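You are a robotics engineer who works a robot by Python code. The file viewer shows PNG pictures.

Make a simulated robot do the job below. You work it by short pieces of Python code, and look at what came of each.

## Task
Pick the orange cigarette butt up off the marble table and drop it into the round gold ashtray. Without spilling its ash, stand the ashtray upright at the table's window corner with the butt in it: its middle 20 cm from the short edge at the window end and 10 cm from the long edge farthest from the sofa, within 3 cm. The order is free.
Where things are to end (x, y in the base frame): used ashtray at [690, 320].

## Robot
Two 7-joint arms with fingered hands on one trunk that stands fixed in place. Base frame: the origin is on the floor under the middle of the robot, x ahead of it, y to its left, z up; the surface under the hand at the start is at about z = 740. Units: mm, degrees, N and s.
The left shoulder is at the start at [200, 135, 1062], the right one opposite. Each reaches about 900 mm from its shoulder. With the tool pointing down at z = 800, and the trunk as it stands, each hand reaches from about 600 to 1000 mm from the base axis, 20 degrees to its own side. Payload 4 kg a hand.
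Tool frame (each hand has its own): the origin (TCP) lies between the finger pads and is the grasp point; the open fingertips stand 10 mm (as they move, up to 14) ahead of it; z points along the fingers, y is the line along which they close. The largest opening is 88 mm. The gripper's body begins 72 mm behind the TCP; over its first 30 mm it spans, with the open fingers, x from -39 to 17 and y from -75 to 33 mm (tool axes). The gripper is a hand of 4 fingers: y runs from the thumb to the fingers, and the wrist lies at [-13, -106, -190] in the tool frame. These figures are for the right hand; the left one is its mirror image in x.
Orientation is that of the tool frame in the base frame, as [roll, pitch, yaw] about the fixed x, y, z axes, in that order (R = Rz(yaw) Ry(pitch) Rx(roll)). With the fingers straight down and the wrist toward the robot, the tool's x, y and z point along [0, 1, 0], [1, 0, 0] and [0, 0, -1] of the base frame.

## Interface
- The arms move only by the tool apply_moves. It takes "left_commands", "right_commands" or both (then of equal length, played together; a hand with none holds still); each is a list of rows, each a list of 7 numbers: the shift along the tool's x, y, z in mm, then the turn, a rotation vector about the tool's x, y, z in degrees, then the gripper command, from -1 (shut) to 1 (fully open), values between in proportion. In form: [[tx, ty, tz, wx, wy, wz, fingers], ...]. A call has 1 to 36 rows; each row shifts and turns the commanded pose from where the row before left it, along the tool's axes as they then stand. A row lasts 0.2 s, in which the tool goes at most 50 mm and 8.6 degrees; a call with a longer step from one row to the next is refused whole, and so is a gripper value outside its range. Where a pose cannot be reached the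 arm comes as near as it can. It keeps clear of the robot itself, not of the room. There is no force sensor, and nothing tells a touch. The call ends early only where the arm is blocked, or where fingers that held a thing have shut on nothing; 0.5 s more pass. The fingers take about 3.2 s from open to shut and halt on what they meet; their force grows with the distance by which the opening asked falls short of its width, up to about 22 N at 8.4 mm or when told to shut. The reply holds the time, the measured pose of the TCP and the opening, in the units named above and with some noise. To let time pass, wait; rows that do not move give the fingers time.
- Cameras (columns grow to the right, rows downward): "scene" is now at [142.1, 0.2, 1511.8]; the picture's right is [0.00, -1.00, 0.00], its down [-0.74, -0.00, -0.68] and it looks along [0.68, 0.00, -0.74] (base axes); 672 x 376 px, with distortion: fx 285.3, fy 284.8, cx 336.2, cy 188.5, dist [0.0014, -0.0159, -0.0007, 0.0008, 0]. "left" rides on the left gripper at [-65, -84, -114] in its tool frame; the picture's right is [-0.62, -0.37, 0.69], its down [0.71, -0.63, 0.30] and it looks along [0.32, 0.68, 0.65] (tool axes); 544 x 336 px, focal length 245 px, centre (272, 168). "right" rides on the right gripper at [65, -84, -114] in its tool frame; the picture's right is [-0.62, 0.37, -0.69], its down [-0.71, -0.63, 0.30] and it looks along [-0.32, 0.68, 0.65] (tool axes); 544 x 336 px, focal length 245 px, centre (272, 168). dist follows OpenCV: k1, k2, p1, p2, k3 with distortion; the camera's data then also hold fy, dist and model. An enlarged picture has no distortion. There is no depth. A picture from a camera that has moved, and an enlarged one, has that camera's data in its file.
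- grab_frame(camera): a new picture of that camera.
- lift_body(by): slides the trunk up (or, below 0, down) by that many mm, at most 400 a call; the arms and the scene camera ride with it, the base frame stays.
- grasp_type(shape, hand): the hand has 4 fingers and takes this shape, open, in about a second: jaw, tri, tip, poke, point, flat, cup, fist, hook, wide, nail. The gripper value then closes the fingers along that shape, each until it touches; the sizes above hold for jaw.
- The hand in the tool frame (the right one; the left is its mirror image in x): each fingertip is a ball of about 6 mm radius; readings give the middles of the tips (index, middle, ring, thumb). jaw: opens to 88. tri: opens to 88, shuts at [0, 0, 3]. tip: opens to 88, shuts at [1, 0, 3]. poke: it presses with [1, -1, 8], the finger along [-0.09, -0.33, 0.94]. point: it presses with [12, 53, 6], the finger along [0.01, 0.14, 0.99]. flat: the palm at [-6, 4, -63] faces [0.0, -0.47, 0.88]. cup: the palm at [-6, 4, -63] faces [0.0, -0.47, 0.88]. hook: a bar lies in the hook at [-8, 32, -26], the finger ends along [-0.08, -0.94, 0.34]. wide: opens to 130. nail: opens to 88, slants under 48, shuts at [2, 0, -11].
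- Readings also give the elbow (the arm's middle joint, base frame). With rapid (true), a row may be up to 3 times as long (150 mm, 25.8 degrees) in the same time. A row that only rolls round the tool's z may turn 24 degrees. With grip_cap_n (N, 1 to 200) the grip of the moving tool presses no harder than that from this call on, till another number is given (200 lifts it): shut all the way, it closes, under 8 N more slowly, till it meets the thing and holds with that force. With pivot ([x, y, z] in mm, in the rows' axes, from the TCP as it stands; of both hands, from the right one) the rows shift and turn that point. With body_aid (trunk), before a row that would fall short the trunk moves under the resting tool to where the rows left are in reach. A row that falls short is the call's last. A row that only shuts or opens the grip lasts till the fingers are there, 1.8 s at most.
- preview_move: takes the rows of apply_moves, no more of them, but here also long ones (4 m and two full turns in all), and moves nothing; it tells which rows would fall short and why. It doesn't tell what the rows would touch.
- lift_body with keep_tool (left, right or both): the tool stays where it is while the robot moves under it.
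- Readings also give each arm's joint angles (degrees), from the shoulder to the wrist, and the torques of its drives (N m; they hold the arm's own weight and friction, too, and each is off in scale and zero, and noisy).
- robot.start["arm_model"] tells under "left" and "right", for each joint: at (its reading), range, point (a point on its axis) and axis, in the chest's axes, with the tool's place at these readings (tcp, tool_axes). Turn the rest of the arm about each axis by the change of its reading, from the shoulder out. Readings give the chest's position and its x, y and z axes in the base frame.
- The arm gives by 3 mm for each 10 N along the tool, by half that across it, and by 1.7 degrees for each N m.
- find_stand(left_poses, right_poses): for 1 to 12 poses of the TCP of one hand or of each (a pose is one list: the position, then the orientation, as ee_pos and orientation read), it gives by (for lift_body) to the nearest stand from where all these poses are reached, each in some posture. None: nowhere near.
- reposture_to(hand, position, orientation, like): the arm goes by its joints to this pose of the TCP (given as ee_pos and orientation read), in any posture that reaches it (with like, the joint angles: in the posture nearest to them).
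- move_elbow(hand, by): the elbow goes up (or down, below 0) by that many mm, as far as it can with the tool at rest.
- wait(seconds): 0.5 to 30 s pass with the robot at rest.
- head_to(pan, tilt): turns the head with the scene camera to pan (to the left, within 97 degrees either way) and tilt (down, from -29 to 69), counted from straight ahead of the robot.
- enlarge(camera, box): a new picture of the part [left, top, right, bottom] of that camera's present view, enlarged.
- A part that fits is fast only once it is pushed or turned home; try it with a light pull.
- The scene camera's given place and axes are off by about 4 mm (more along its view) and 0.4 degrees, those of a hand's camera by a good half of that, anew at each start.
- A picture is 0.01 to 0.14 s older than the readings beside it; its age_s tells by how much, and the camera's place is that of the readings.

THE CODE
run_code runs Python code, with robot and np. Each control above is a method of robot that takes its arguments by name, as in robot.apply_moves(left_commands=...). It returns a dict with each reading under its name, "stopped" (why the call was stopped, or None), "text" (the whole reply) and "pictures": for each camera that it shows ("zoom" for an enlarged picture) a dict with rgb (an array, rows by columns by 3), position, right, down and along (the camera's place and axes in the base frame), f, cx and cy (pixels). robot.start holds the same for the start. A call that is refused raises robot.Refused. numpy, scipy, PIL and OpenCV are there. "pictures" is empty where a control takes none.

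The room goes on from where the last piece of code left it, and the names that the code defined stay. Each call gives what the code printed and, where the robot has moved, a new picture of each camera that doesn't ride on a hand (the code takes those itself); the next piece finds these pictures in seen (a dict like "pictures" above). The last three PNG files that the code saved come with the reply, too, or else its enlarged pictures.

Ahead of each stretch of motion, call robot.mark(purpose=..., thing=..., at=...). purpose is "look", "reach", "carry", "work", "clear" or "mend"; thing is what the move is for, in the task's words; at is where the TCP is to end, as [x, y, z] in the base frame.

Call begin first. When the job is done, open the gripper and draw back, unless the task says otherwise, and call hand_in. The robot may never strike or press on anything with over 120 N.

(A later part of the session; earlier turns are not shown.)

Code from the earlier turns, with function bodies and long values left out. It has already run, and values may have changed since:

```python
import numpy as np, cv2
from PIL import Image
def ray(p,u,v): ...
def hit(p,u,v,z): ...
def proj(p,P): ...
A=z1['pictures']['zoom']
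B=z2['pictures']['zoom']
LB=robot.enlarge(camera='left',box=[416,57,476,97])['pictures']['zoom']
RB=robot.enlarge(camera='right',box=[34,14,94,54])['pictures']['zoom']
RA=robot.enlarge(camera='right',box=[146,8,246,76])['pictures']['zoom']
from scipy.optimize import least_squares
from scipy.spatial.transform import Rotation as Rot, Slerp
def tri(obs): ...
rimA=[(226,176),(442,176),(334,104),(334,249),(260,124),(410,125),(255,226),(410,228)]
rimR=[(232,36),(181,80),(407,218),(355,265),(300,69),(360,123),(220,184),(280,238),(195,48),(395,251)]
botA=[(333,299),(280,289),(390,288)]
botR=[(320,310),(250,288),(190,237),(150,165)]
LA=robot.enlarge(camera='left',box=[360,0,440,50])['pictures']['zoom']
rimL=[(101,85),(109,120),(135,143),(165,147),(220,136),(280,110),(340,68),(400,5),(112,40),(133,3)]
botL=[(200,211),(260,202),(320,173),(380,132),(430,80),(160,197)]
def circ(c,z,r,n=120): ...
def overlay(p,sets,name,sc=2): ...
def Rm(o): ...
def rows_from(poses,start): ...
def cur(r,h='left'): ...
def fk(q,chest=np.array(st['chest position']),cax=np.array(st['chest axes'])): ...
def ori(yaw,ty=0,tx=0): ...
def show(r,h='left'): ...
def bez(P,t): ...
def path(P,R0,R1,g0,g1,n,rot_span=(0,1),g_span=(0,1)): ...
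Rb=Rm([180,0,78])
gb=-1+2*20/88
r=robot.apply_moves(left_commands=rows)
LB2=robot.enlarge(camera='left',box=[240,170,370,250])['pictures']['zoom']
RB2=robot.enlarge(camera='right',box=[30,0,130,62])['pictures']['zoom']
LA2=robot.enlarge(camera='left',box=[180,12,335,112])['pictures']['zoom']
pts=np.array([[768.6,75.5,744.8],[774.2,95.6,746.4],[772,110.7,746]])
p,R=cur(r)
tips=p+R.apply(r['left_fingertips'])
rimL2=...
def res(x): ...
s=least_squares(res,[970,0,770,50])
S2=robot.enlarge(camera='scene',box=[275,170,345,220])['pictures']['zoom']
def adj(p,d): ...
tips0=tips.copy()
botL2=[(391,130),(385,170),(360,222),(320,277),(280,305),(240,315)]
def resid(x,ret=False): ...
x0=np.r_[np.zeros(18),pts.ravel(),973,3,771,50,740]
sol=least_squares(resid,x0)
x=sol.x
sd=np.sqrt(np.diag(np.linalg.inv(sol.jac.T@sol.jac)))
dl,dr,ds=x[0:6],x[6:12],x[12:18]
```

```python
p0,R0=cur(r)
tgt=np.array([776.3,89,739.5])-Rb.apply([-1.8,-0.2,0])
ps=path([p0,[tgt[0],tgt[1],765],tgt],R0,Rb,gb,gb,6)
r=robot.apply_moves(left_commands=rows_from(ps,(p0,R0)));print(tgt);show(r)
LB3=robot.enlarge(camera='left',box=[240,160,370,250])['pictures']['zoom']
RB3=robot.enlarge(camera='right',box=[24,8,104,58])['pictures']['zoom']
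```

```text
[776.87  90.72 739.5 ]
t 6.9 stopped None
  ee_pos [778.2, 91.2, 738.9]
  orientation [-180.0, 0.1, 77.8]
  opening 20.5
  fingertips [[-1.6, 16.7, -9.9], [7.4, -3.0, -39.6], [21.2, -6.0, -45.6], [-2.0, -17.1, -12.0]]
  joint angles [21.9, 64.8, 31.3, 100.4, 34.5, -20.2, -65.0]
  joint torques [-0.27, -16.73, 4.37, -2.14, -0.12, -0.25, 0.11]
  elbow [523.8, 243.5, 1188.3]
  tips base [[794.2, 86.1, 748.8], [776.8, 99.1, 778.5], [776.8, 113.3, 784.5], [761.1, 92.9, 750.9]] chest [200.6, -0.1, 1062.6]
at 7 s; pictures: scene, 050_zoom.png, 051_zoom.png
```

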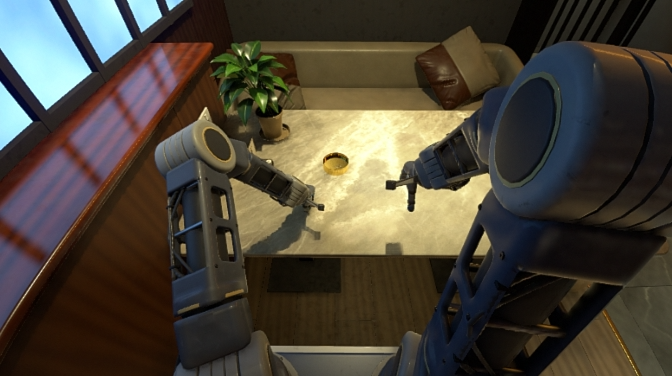

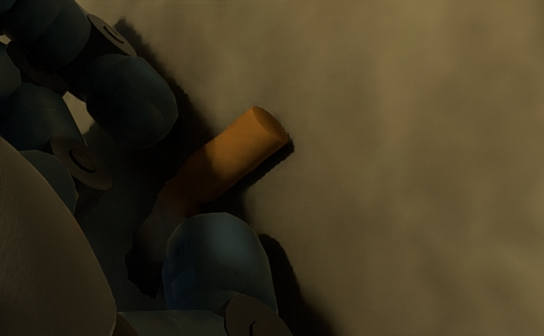

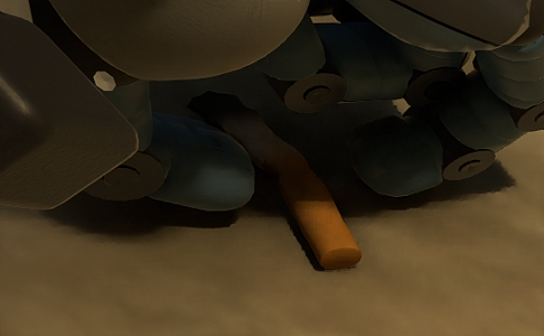

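```python
print(tri([(adj(LB2,dl),408,150),(adj(LB3,dl),269,126)]),tri([(adj(LB,dl),358,106),(adj(LB3,dl),269,126)]))
for z in (741,742,743,744): print(z,hit(adj(LB3,dl),269,126,z),hit(adj(LB3,dl),200,178,z))
p,R=cur(r);tips=p+R.apply(r['left_fingertips'])
print(proj(adj(RB3,dr),tips[[0,3]]),proj(adj(LB3,dl),tips[[0,3]]))
def bright(p,name,g=0.55,sc=2):
    im=(255*(np.array(p['rgb'])/255.)**g).astype(np.uint8);Image.fromarray(cv2.resize(im,None,fx=sc,fy=sc,interpolation=cv2.INTER_CUBIC)).save(name)
bright(LB3,'a.png');bright(RB3,'b.png')
```

```text
(array([772.25,  74.09, 742.96]), [np.float64(0.3), np.float64(0.3)]) (array([772.12,  74.43, 742.84]), [np.float64(0.1), np.float64(0.1)])
741 [773.73  74.88 741.  ] [779.71  89.64 741.  ]
742 [772.93  74.64 742.  ] [778.85  89.26 742.  ]
743 [772.12  74.39 743.  ] [778.    88.88 743.  ]
744 [771.32  74.14 744.  ] [777.14  88.51 744.  ]
[[391.24 160.91]
 [215.45 165.59]] [[137.08 104.17]
 [211.42 256.33]]
at 7 s; pictures: a.png, b.png
```

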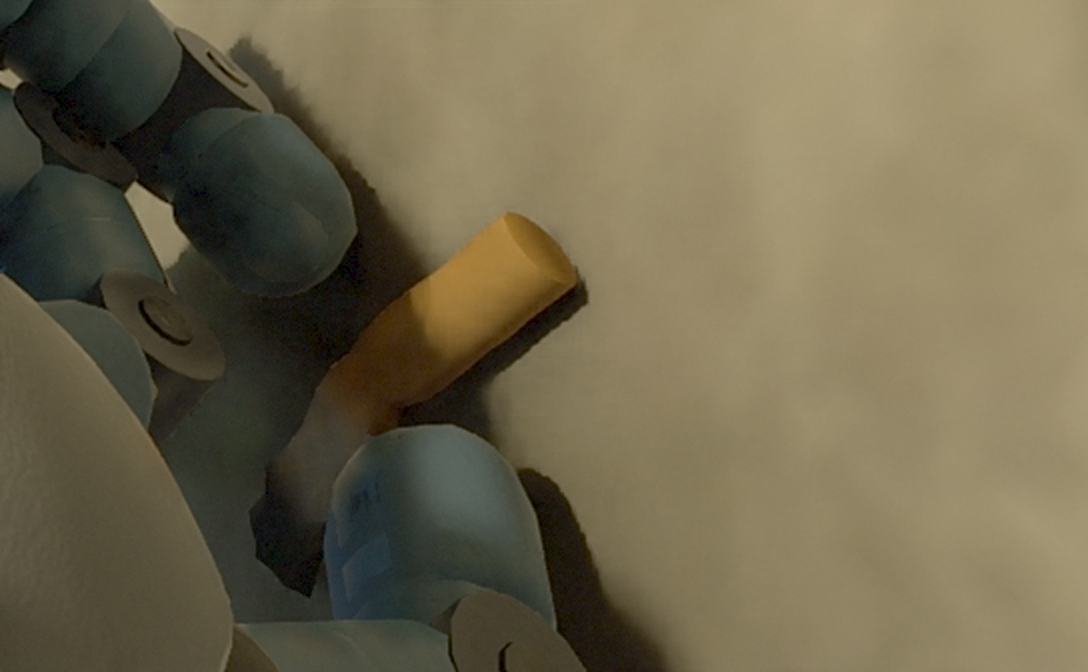

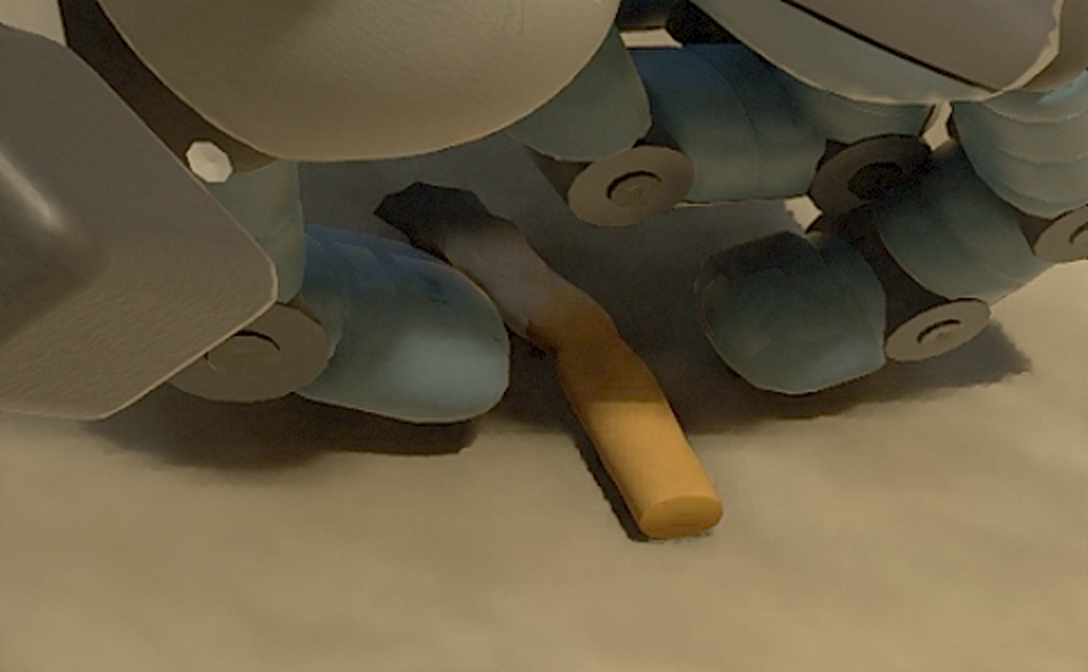

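```python
r=robot.apply_moves(left_commands=[[0,-0.3,3,0,0,0,gb],[0,0,2,0,0,0,gb]]);show(r)
r=robot.apply_moves(left_commands=[[0,0,0,0,0,0,-1]],grip_cap_n=5);show(r)
LB4=robot.enlarge(camera='left',box=[240,160,370,250])['pictures']['zoom']
RB4=robot.enlarge(camera='right',box=[24,8,104,58])['pictures']['zoom']
bright(LB4,'a.png');bright(RB4,'b.png')
```

```text
t 7.5 stopped None
  ee_pos [775.6, 91.2, 735.4]
  orientation [179.9, 0.1, 77.8]
  opening 20.7
  fingertips [[-2.6, 15.8, -11.2], [7.4, -3.0, -39.6], [21.2, -6.0, -45.6], [-2.0, -17.1, -12.0]]
  joint angles [22.2, 65.5, 31.6, 100.3, 33.8, -20.7, -64.8]
  joint torques [0.49, -15.06, 3.57, -1.77, -0.09, 0.0, 0.05]
  elbow [523.9, 243.9, 1184.8]
  tips base [[790.5, 85.3, 746.6], [774.2, 99.1, 775.0], [774.2, 113.3, 781.0], [758.4, 92.9, 747.4]] chest [200.6, -0.2, 1062.8]
t 9.4 stopped None
  ee_pos [775.8, 91.3, 735.7]
  orientation [179.9, 0.1, 77.8]
  opening 2.1
  fingertips [[-4.1, 4.3, -11.5], [7.1, -2.3, -45.7], [20.1, -6.0, -51.2], [-2.1, -11.1, -11.8]]
  joint angles [22.2, 65.4, 31.6, 100.3, 33.9, -20.7, -64.8]
  joint torques [0.0, -15.05, 2.86, -1.37, 0.13, 0.1, -0.07]
  elbow [523.9, 243.9, 1184.8]
  tips base [[779.1, 86.4, 747.2], [775.0, 98.8, 781.4], [774.1, 112.3, 786.9], [764.5, 91.6, 747.5]] chest [200.6, -0.2, 1062.7]
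at 9 s; pictures: scene, a.png, b.png
```

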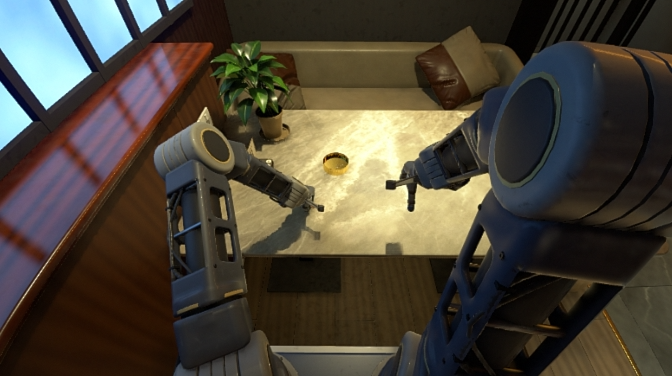

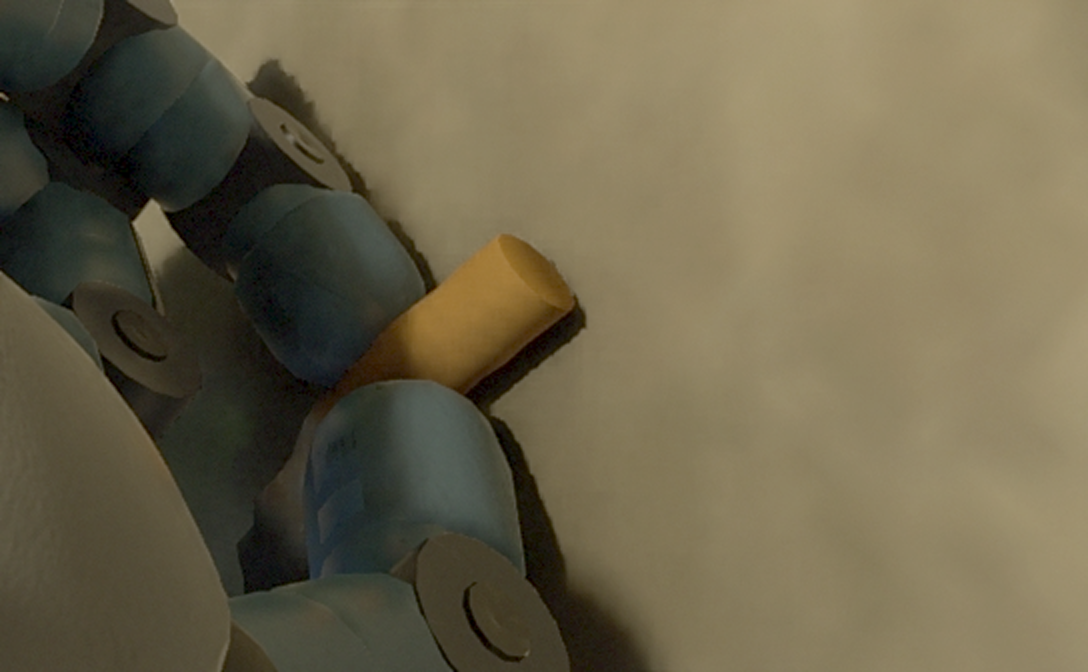

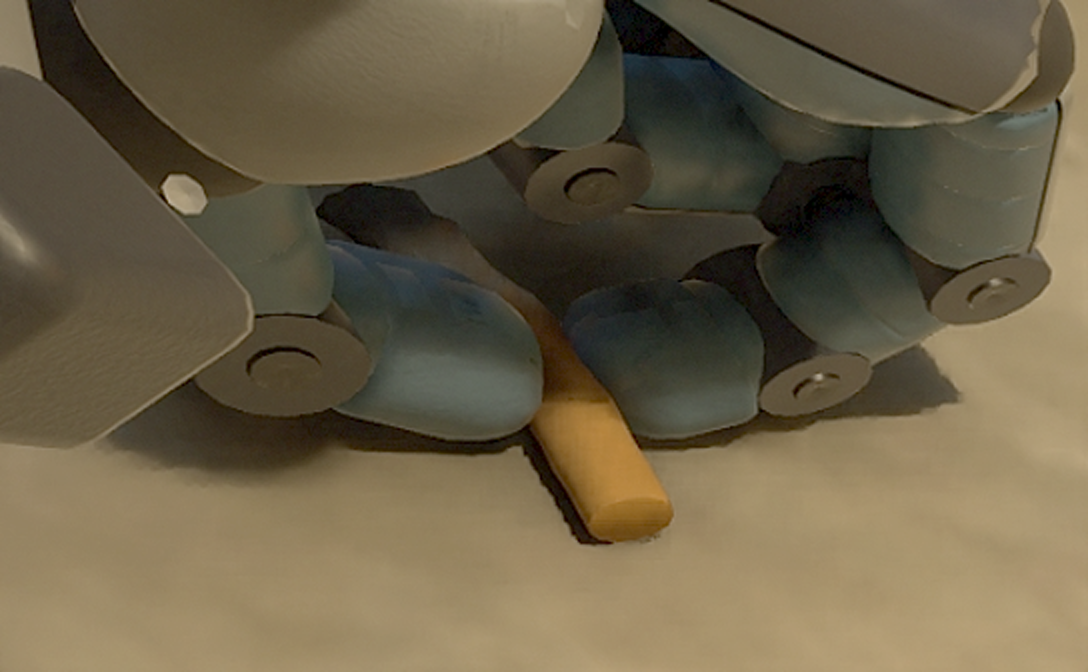

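```python
robot.mark(purpose='carry',thing='orange cigarette butt',at=[972,6,775])
r=robot.apply_moves(left_commands=[[0,0,-6,0,0,0,-1]]+[[0,0,-8,0,0,0,-1]]*3);show(r)
LB5=robot.enlarge(camera='left',box=[240,160,370,250])['pictures']['zoom']
RB5=robot.enlarge(camera='right',box=[14,0,114,62])['pictures']['zoom']
bright(LB5,'a.png',sc=1);bright(RB5,'b.png',sc=1)
```

```text
t 10.7 stopped None
  ee_pos [774.7, 89.3, 763.3]
  orientation [179.9, 0.1, 77.8]
  opening 0.3
  fingertips [[-3.9, 4.0, -10.3], [6.5, -1.9, -48.1], [21.1, -4.7, -54.3], [-2.1, -10.7, -11.1]]
  joint angles [21.1, 60.8, 30.2, 102.1, 36.6, -18.5, -64.4]
  joint torques [-0.56, -16.97, 3.59, -2.46, 0.01, -0.14, 0.0]
  elbow [515.2, 236.5, 1208.3]
  tips base [[777.8, 84.7, 773.6], [774.2, 96.2, 811.4], [774.5, 111.0, 817.6], [763.8, 89.5, 774.4]] chest [200.7, -0.2, 1062.6]
at 11 s; pictures: scene, a.png, b.png
```

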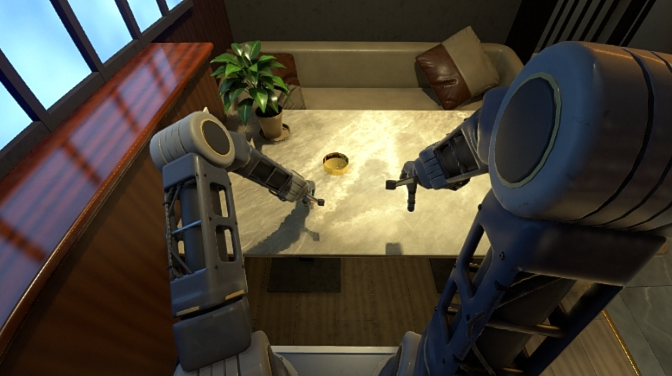

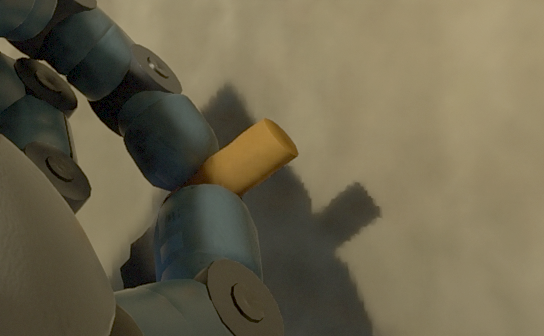

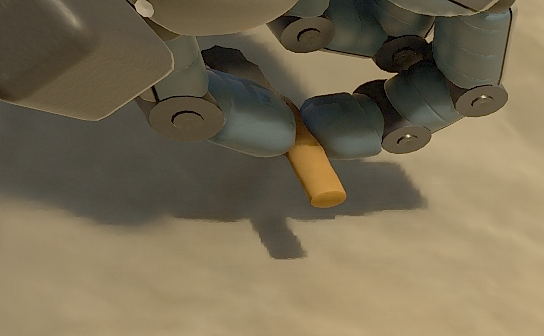

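```python
p0,R0=cur(r);Q=ori(104,15,5)
tc=np.array([977.5,2.5])
tgt=np.array([978,1,772.])
ps=path([p0,[790,83,835],[965,7,850],tgt],R0,Q,-1,-1,12)
rows=rows_from(ps,(p0,R0))
print(np.array([q[0] for q in ps]))
pv=robot.preview_move(left_commands=rows_from(ps+[(tgt+[0,0,25],Q,1),(tgt+[0,-3,-22],Q,1)],(p0,R0)));print(pv['text'])
if 'every row' in pv['text']:
    r=robot.apply_moves(left_commands=rows);show(r)
    L6=robot.enlarge(camera='left',box=[130,100,450,300])['pictures']['zoom']
    R6=robot.enlarge(camera='right',box=[126,0,256,80])['pictures']['zoom']
    bright(L6,'a.png',g=.7);bright(R6,'b.png',g=.7)
```

```text
[[777.02  88.33 770.97]
 [784.29  85.23 783.79]
 [798.88  78.96 798.06]
 [820.38  69.67 810.46]
 [846.85  58.21 819.27]
 [875.97  45.58 823.71]
 [905.35  32.81 823.27]
 [932.51  20.98 817.67]
 [954.72  11.28 807.01]
 [969.36   4.85 792.93]
 [976.07   1.87 779.79]
 [978.     1.   772.  ]]
every row is in reach
left fingertips at the last pose, as now bent (base frame): [[982.0, -1.0, 761.0], [969.0, 16.0, 794.0], [962.0, 30.0, 796.0], [967.0, -3.0, 760.0]]
t 14.3 stopped None
  ee_pos [977.7, 2.0, 772.9]
  orientation [174.7, 14.8, 102.7]
  opening 0.4
  fingertips [[-3.7, 3.7, -9.9], [6.5, -1.9, -48.1], [21.1, -4.7, -54.3], [-2.1, -10.7, -11.1]]
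  joint angles [-21.6, 85.6, -40.0, 40.9, 64.5, 20.7, -3.2]
  joint torques [0.0, -20.47, -3.63, -4.22, 0.12, -0.48, 0.02]
  elbow [548.5, 22.8, 1060.9]
  tips base [[980.6, 1.7, 783.7], [967.5, 18.6, 817.4], [960.7, 33.1, 819.4], [966.2, -0.0, 783.2]] chest [200.8, -0.4, 1062.9]
at 14 s; pictures: scene, a.png, b.png
```

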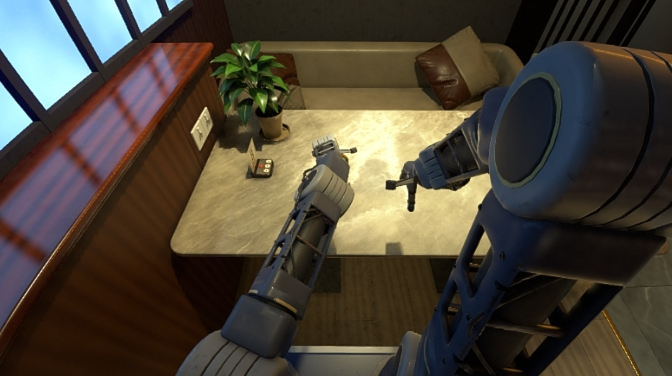

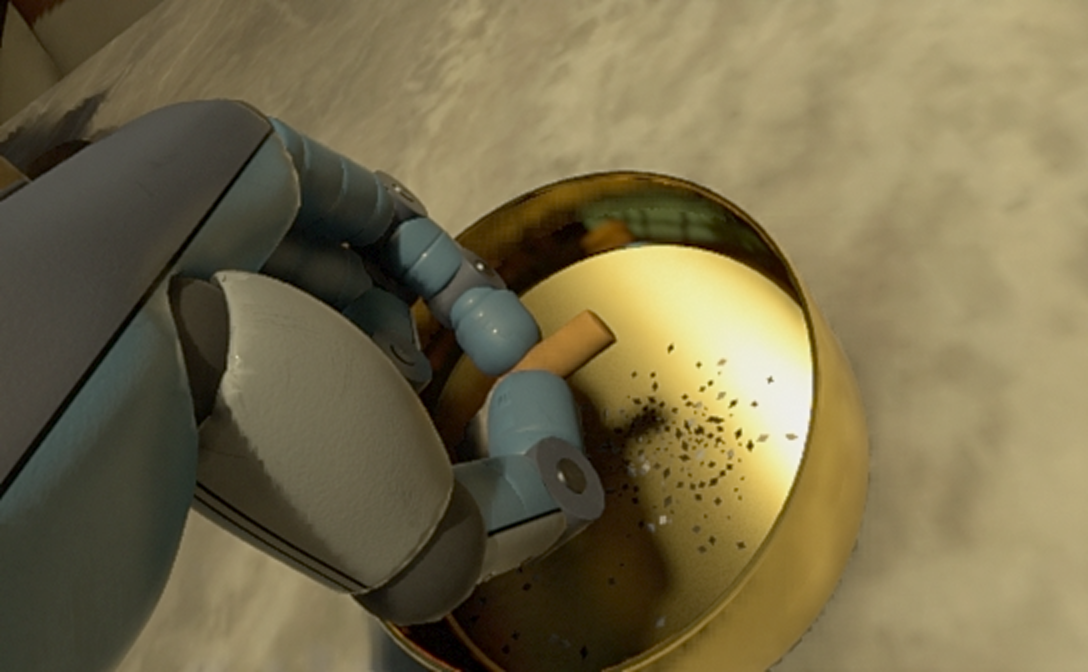

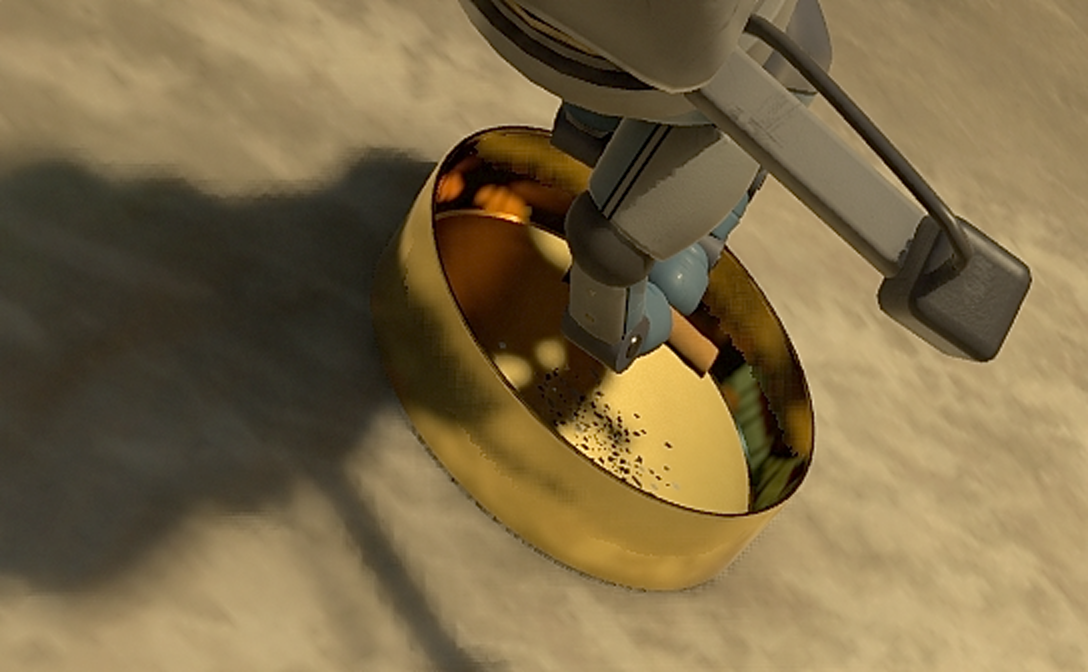

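```python
robot.mark(purpose='clear',thing='orange cigarette butt',at=[977,0,800])
p0,R0=cur(r)
ps=[(p0,R0,gb)]+path([p0,[977,0,800]],R0,R0,gb,0.1,5)
r=robot.apply_moves(left_commands=rows_from(ps,(p0,R0)));show(r)
L7=robot.enlarge(camera='left',box=[160,136,480,336])['pictures']['zoom']
R7=robot.enlarge(camera='right',box=[126,0,256,80])['pictures']['zoom']
bright(L7,'a.png',g=.7);bright(R7,'b.png',g=.7)
```

```text
t 16.9 stopped None
  ee_pos [979.1, 1.0, 799.1]
  orientation [174.7, 14.6, 102.6]
  opening 48.1
  fingertips [[-0.4, 30.4, -10.1], [6.9, -2.9, -40.8], [21.0, -5.6, -47.3], [0.2, -31.8, -10.3]]
  joint angles [-22.3, 82.5, -40.2, 43.1, 63.6, 22.0, -3.1]
  joint torques [0.17, -20.34, -3.65, -4.09, 0.15, -0.53, 0.02]
  elbow [542.6, 21.2, 1079.0]
  tips base [[1007.1, 10.2, 811.7], [968.9, 16.0, 836.4], [962.4, 30.1, 838.9], [946.8, -4.1, 806.1]] chest [200.8, -0.4, 1062.9]
at 17 s; pictures: scene, a.png, b.png
```

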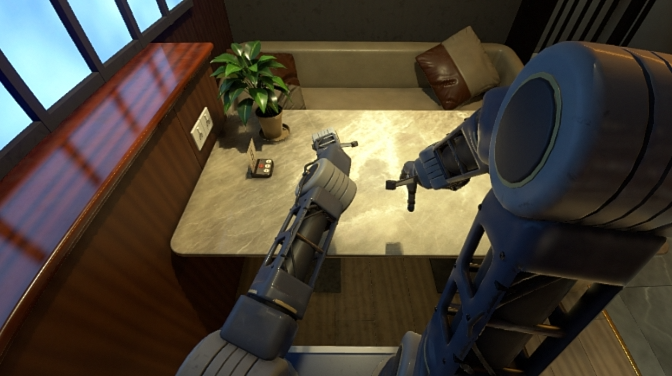

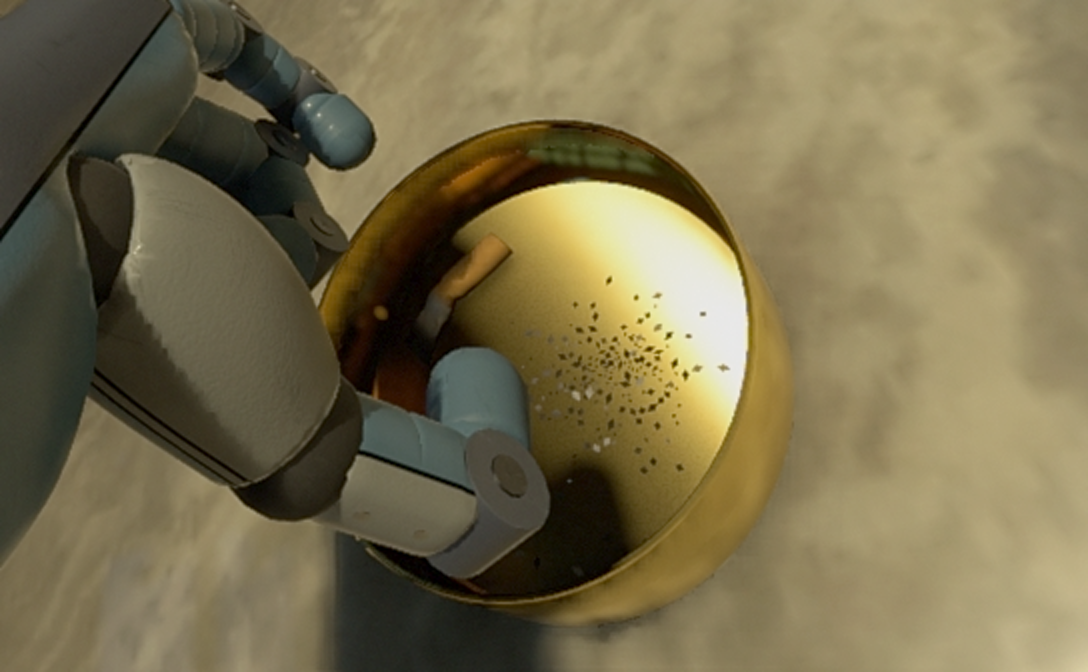

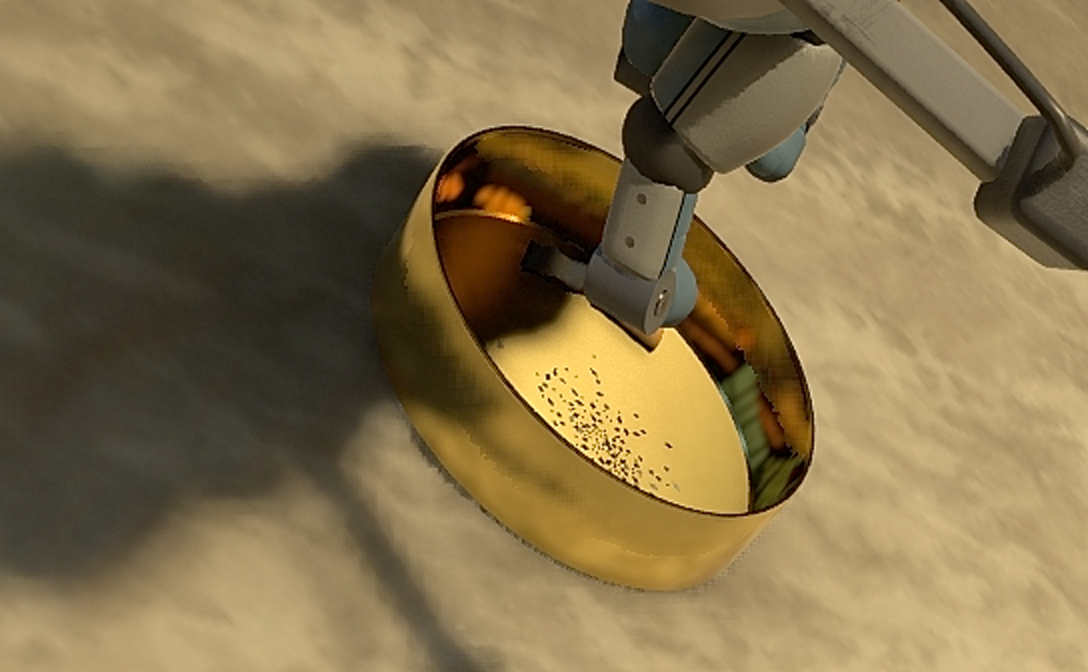

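```python
robot.mark(purpose='reach',thing='round gold ashtray',at=[978,-1,753])
r=robot.grasp_type(shape='wide',hand='left');show(r)
rim6=np.array([(620,172),(700,188),(770,238),(808,310),(815,390),(795,490),(750,575),(680,640),(540,190),(470,227),(400,640)])/2
rim7=np.array([(555,121),(640,140),(710,195),(745,270),(750,350),(730,440),(690,505),(620,570),(500,603),(410,578),(470,140),(390,195),(335,270)])/2
for sets in ([(L6,rim6),(L7,rim7)],[(L6,rim6),(L7,rim7),(LA2,rimL2),(LA,rimL)]):
    def res(x):
        cx,cy,zt,r_=x
        return [np.hypot(*(hit(adj(p,dl),u,v,zt)[:2]-[cx,cy]))-r_ for p,pts_ in sets for u,v in pts_]
    s=least_squares(res,[970,0,770,50]);print(s.x,np.std(s.fun))
L8=robot.grab_frame(camera='left')['pictures']['left']
R8=robot.enlarge(camera='right',box=[126,0,256,80])['pictures']['zoom']
bright(L8,'a.png',g=.7);bright(R8,'b.png',g=.7)
p0,R0=cur(r)
for dy in (0,10,20,28):
    Q2=Rot.from_euler('z',dy,degrees=True)*R0
    ps=[([978,-1,752],R0,0),([978,-1,770],R0,0)]+path([[978,-1,770],[960,20,810],[690,316,820],[690,316,760]],R0,Q2,0,0,18)+[([690,316,750],Q2,0),([670,316,880],Q2,0)]
    print(dy,robot.preview_move(left_commands=rows_from(ps,(p0,R0)))['text'])
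```

```text
t 17.8 stopped None
  ee_pos [979.1, 1.0, 798.8]
  orientation [174.7, 14.6, 102.6]
  opening 127.2
  fingertips [[-4.9, 70.3, -11.5], [9.0, 66.3, -8.6], [23.3, 63.6, -9.1], [-0.5, -70.1, -11.5]]
  joint angles [-22.3, 82.5, -40.2, 43.1, 63.6, 22.0, -3.1]
  joint torques [0.02, -20.96, -3.46, -3.99, 0.14, -0.62, 0.01]
  elbow [542.6, 21.2, 1079.0]
  tips base [[1046.4, 15.8, 817.4], [1040.0, 27.3, 810.7], [1034.3, 40.3, 807.4], [909.8, -13.7, 803.7]] chest [200.8, -0.4, 1062.9]
[975.76   1.57 774.33  48.56] 0.29185731428233747
[978.3    2.99 769.98  50.03] 0.5421016646923946
0 every row is in reach
left fingertips at the last pose, as now bent (base frame): [[737.0, 330.0, 899.0], [731.0, 342.0, 892.0], [725.0, 355.0, 889.0], [600.0, 302.0, 885.0]]
10 every row is in reach
left fingertips at the last pose, as now bent (base frame): [[734.0, 342.0, 899.0], [725.0, 352.0, 892.0], [717.0, 363.0, 889.0], [604.0, 290.0, 885.0]]
20 every row is in reach
left fingertips at the last pose, as now bent (base frame): [[728.0, 352.0, 898.0], [718.0, 361.0, 892.0], [708.0, 371.0, 889.0], [609.0, 279.0, 885.0]]
28 every row is in reach
left fingertips at the last pose, as now bent (base frame): [[722.0, 360.0, 899.0], [711.0, 367.0, 892.0], [700.0, 376.0, 889.0], [615.0, 271.0, 885.0]]
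at 18 s; pictures: scene, a.png, b.png
```

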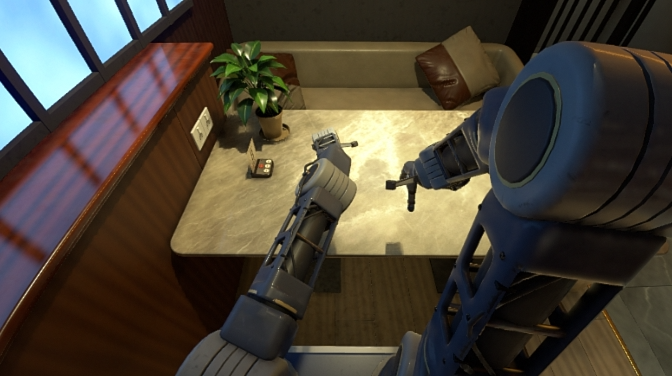

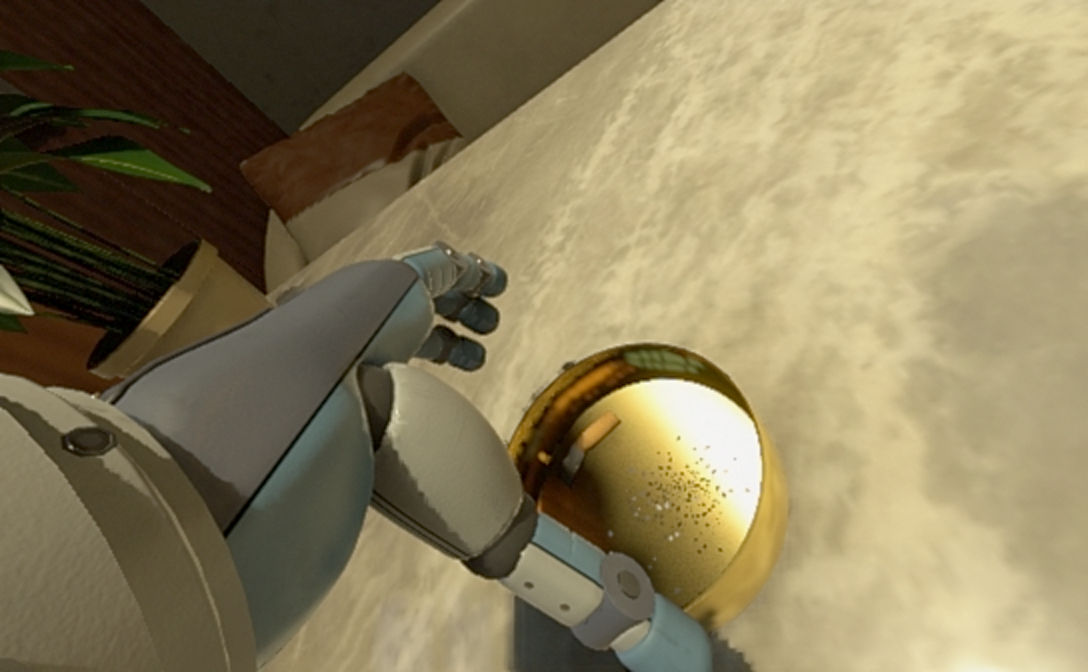

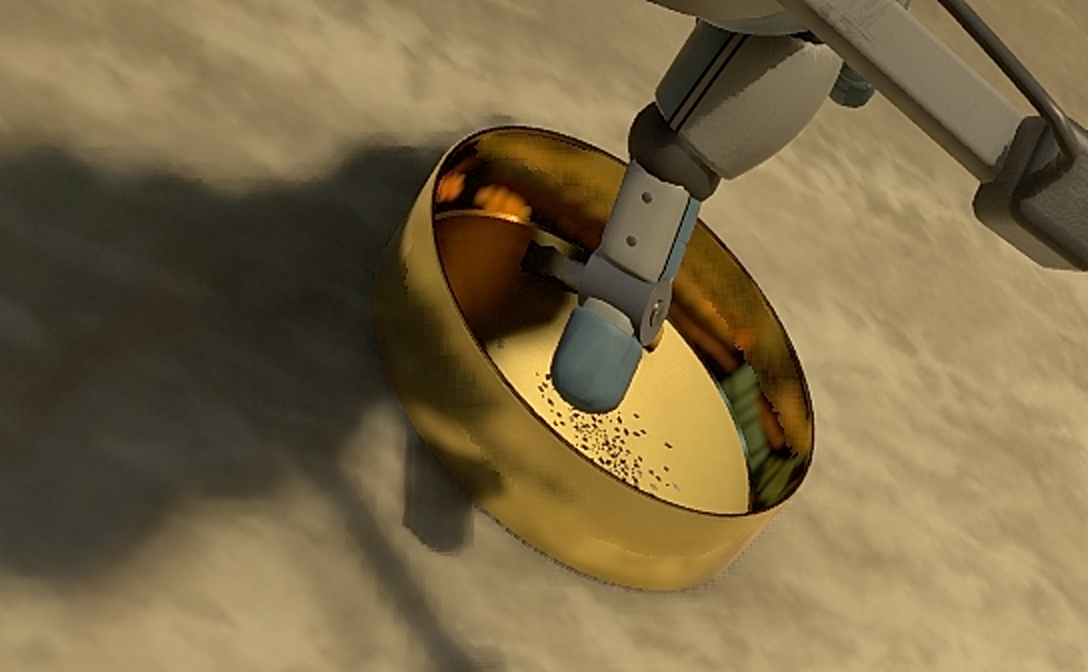

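```python
p0,R0=cur(r)
def tool(X): return R0.inv().apply(X-p0)
for nm,a,b in (('ip',(628,583),(657,314)),('mp',(500,540),(688,160))):
    X,e=tri([(adj(L8,dl),a[0]/2,a[1]/2),(adj(R8,dr),b[0]/2,b[1]/2)]);print(nm,X,e,tool(X))
def toolplane(p,u,v,xx,pose):
    o,d=ray(p,u,v);o=pose[1].inv().apply(o-pose[0]);d=pose[1].inv().apply(d);return o+d*(xx-o[0])/d[0]
print('wide ip',toolplane(adj(L8,dl),314,291.5,-8,(p0,R0)))
print('jaw ip',toolplane(adj(L8,dl),313,266,-8,(p0,R0)))
L9=robot.enlarge(camera='left',box=[180,110,280,195])['pictures']['zoom']
S9=robot.enlarge(camera='scene',box=[380,150,470,220])['pictures']['zoom']
R9=robot.enlarge(camera='right',box=[180,120,400,336])['pictures']['zoom']
bright(L9,'a.png',g=.7);bright(S9,'b.png',g=.6,sc=1);bright(R9,'c.png',g=.5)
```

```text
ip [925.71 -12.47 817.99] [np.float64(0.7), np.float64(0.7)] [ -6.29 -53.13 -23.2 ]
mp [932.27   1.54 843.12] [np.float64(0.0), np.float64(0.0)] [ -0.77 -41.18 -49.61]
wide ip [ -8.   -54.09 -27.14]
jaw ip [ -8.   -42.58 -18.29]
at 18 s; pictures: a.png, b.png, c.png
```

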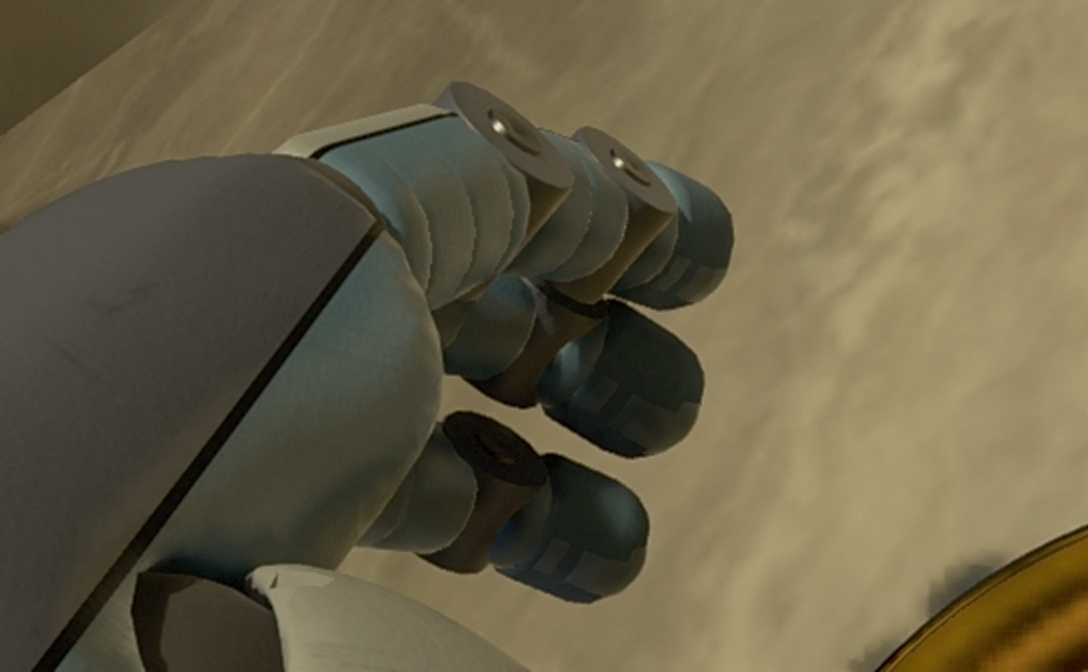

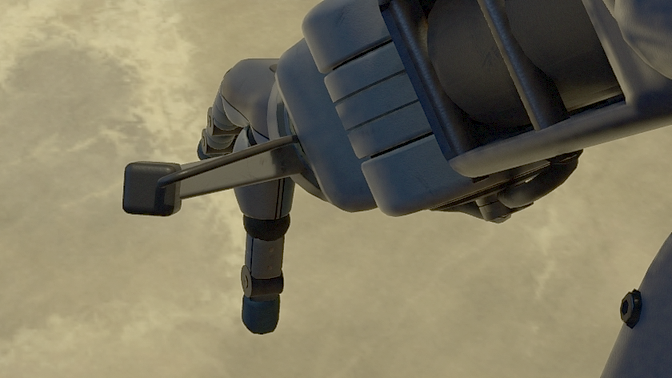

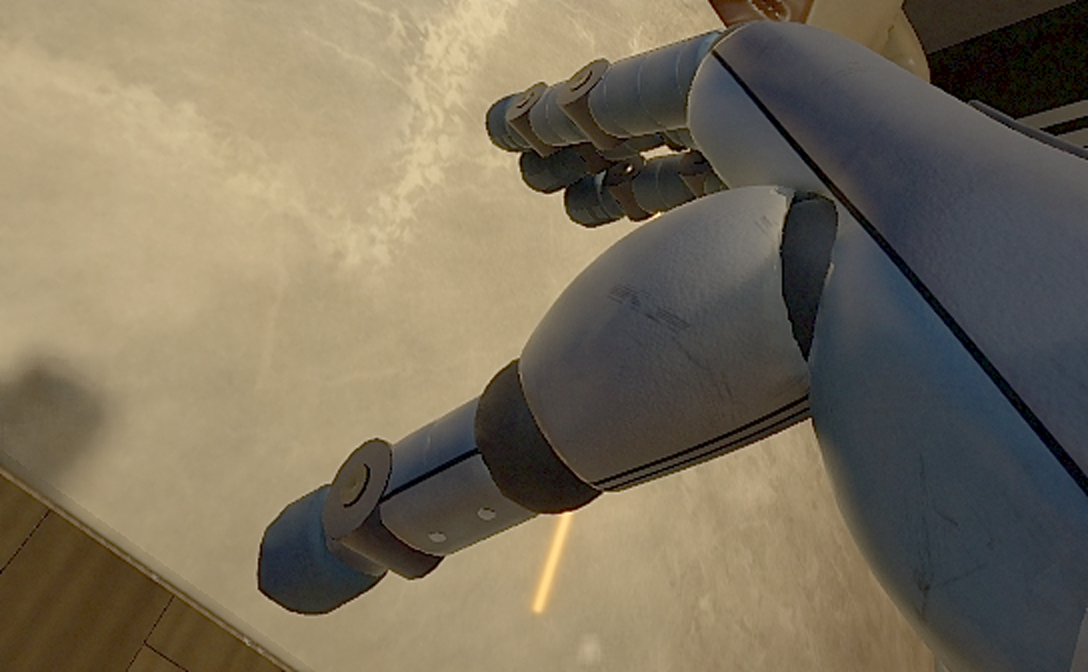

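```python
p0,R0=cur(r)
tgt=np.array([979.3,-5,756.])
robot.mark(purpose='reach',thing='round gold ashtray',at=tgt.tolist())
ps=path([p0,[tgt[0],tgt[1],785],tgt],R0,R0,1,1,6)
r=robot.apply_moves(left_commands=rows_from(ps,(p0,R0)));show(r)
L10=robot.enlarge(camera='left',box=[130,100,450,336])['pictures']['zoom']
R10=robot.enlarge(camera='right',box=[126,0,256,80])['pictures']['zoom']
bright(L10,'a.png',g=.7);bright(R10,'b.png',g=.7)
```

```text
t 19.4 stopped None
  ee_pos [978.8, -6.2, 756.5]
  orientation [174.8, 14.7, 102.6]
  opening 129.5
  fingertips [[-5.2, 69.4, -13.2], [9.1, 71.0, -10.4], [23.6, 70.6, -13.9], [-0.9, -70.7, -12.9]]
  joint angles [-21.5, 88.5, -41.1, 37.3, 62.5, 20.8, 1.2]
  joint torques [1.48, -19.34, -3.88, -3.5, -0.03, -0.55, -0.03]
  elbow [543.3, 22.5, 1042.8]
  tips base [[1045.1, 8.5, 776.6], [1044.0, 21.8, 770.4], [1040.1, 36.2, 770.1], [908.8, -21.1, 763.0]] chest [200.7, -0.4, 1063.0]
at 19 s; pictures: scene, a.png, b.png
```

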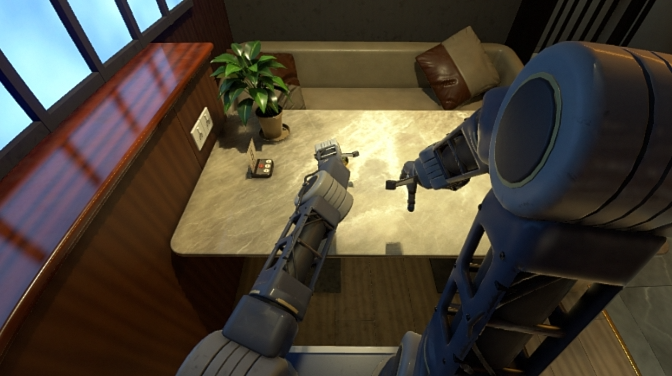

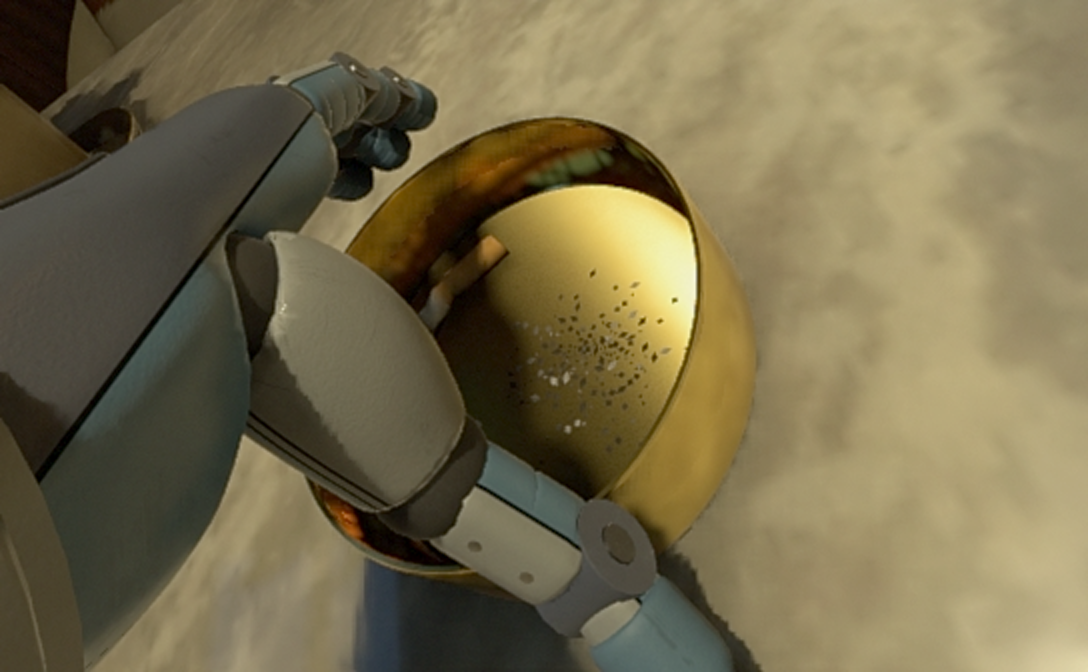

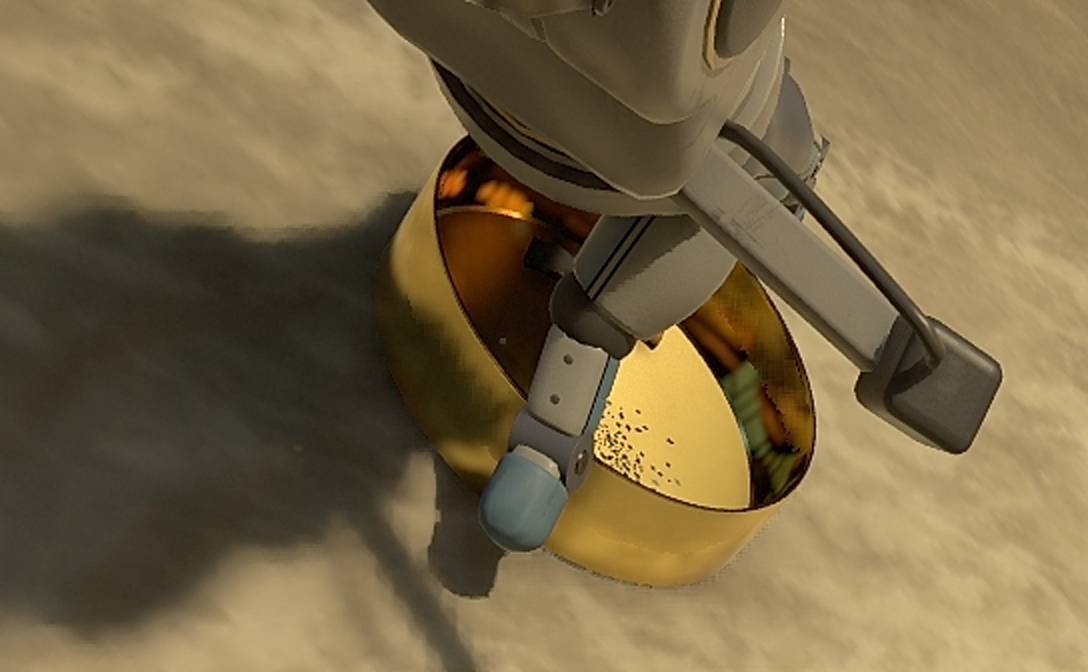

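```python
pL=(np.array([979.1,1.0,798.8]),Rm([174.7,14.6,102.6]));pR=cur(r,'right')
for xx in (10,12,14):
    print(xx,'wide PIP',toolplane(adj(L9,dl),255,65,-xx,pL),'DIP',toolplane(adj(L9,dl),312.5,82.5,-xx,pL),'| jaw PIP',toolplane(adj(R9,dr),291,44,xx,pR),'DIP',toolplane(adj(R9,dr),263.5,51.5,xx,pR))
print('jaw thumb ip',toolplane(adj(R9,dr),177.5,243.5,7,pR),'mp',toolplane(adj(R9,dr),272,218,0,pR))
p0,R0=cur(r)
X,e=tri([(adj(L10,dl),309,271),(adj(R10,dr),291,230.5)]);print('ip',X,e,tool(X))
rim10=np.array([(555,117),(620,134),(670,175),(695,240),(697,310),(680,380),(645,445),(605,492),(480,133),(400,187),(355,240),(330,520),(400,565)])/2
def fitrim(p,pts_,z=None,rr=None):
    def res(x):
        return [np.hypot(*(hit(p,u,v,x[2] if z is None else z)[:2]-x[:2]))-(rr if z is None else x[2]) for u,v in pts_]
    c=np.mean([hit(p,u,v,770 if z is None else z) for u,v in pts_],0)
    s=least_squares(res,[c[0],c[1],770 if z is None else 50]);return s.x,round(np.std(s.fun),2)
print(fitrim(adj(L10,dl),rim10,z=770),fitrim(adj(L7,dl),rim7,z=770),fitrim(adj(L10,dl),rim10,rr=50))
```

```text
10 wide PIP [-10.    60.07 -37.74] DIP [-10.    65.76 -22.96] | jaw PIP [ 10.    42.48 -27.4 ] DIP [10.   47.81 -9.3 ]
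12 wide PIP [-12.    54.69 -40.69] DIP [-12.    60.17 -26.46] | jaw PIP [ 12.    37.96 -30.57] DIP [ 12.    43.08 -13.13]
14 wide PIP [-14.    49.32 -43.64] DIP [-14.    54.58 -29.96] | jaw PIP [ 14.    33.43 -33.74] DIP [ 14.    38.36 -16.97]
jaw thumb ip [  7.   -43.68 -15.37] mp [  0.   -32.62 -40.97]
ip [924.22 -19.88 777.  ] [np.float64(0.0), np.float64(0.0)] [ -6.6  -54.25 -24.48]
(array([979.54,   3.8 ,  50.06]), np.float64(0.3)) (array([978.14,   3.45,  49.96]), np.float64(0.22)) (array([979.44,   3.72, 770.13]), np.float64(0.3))
at 19 s; pictures: none, as the robot has not moved
```

```python
p0,R0=cur(r)
ps=[(p0+[-1.8,-0.4,-3],R0,1),(p0+[-1.8,-0.4,-3],R0,-1)]
r=robot.apply_moves(left_commands=rows_from(ps,(p0,R0)),grip_cap_n=14);show(r)
L11=robot.enlarge(camera='left',box=[130,100,450,336])['pictures']['zoom']
R11=robot.enlarge(camera='right',box=[126,0,256,80])['pictures']['zoom']
bright(L11,'a.png',g=.7);bright(R11,'b.png',g=.7)
```

```text
t 21.3 stopped None
  ee_pos [978.1, -5.8, 753.8]
  orientation [174.7, 14.7, 102.8]
  opening 113.5
  fingertips [[-6.7, 57.9, -3.4], [8.9, 57.2, 0.0], [23.3, 56.1, -3.0], [-0.7, -68.8, -10.9]]
  joint angles [-21.7, 88.3, -40.6, 38.1, 62.7, 20.1, 0.5]
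  joint torques [-0.28, -18.39, -3.07, -2.43, -0.08, 0.15, -0.03]
  elbow [545.4, 23.0, 1044.8]
  tips base [[1035.0, 2.7, 763.9], [1031.4, 16.5, 756.7], [1026.8, 30.5, 755.8], [910.2, -20.7, 758.3]] chest [200.7, -0.4, 1062.9]
at 21 s; pictures: scene, a.png, b.png
```

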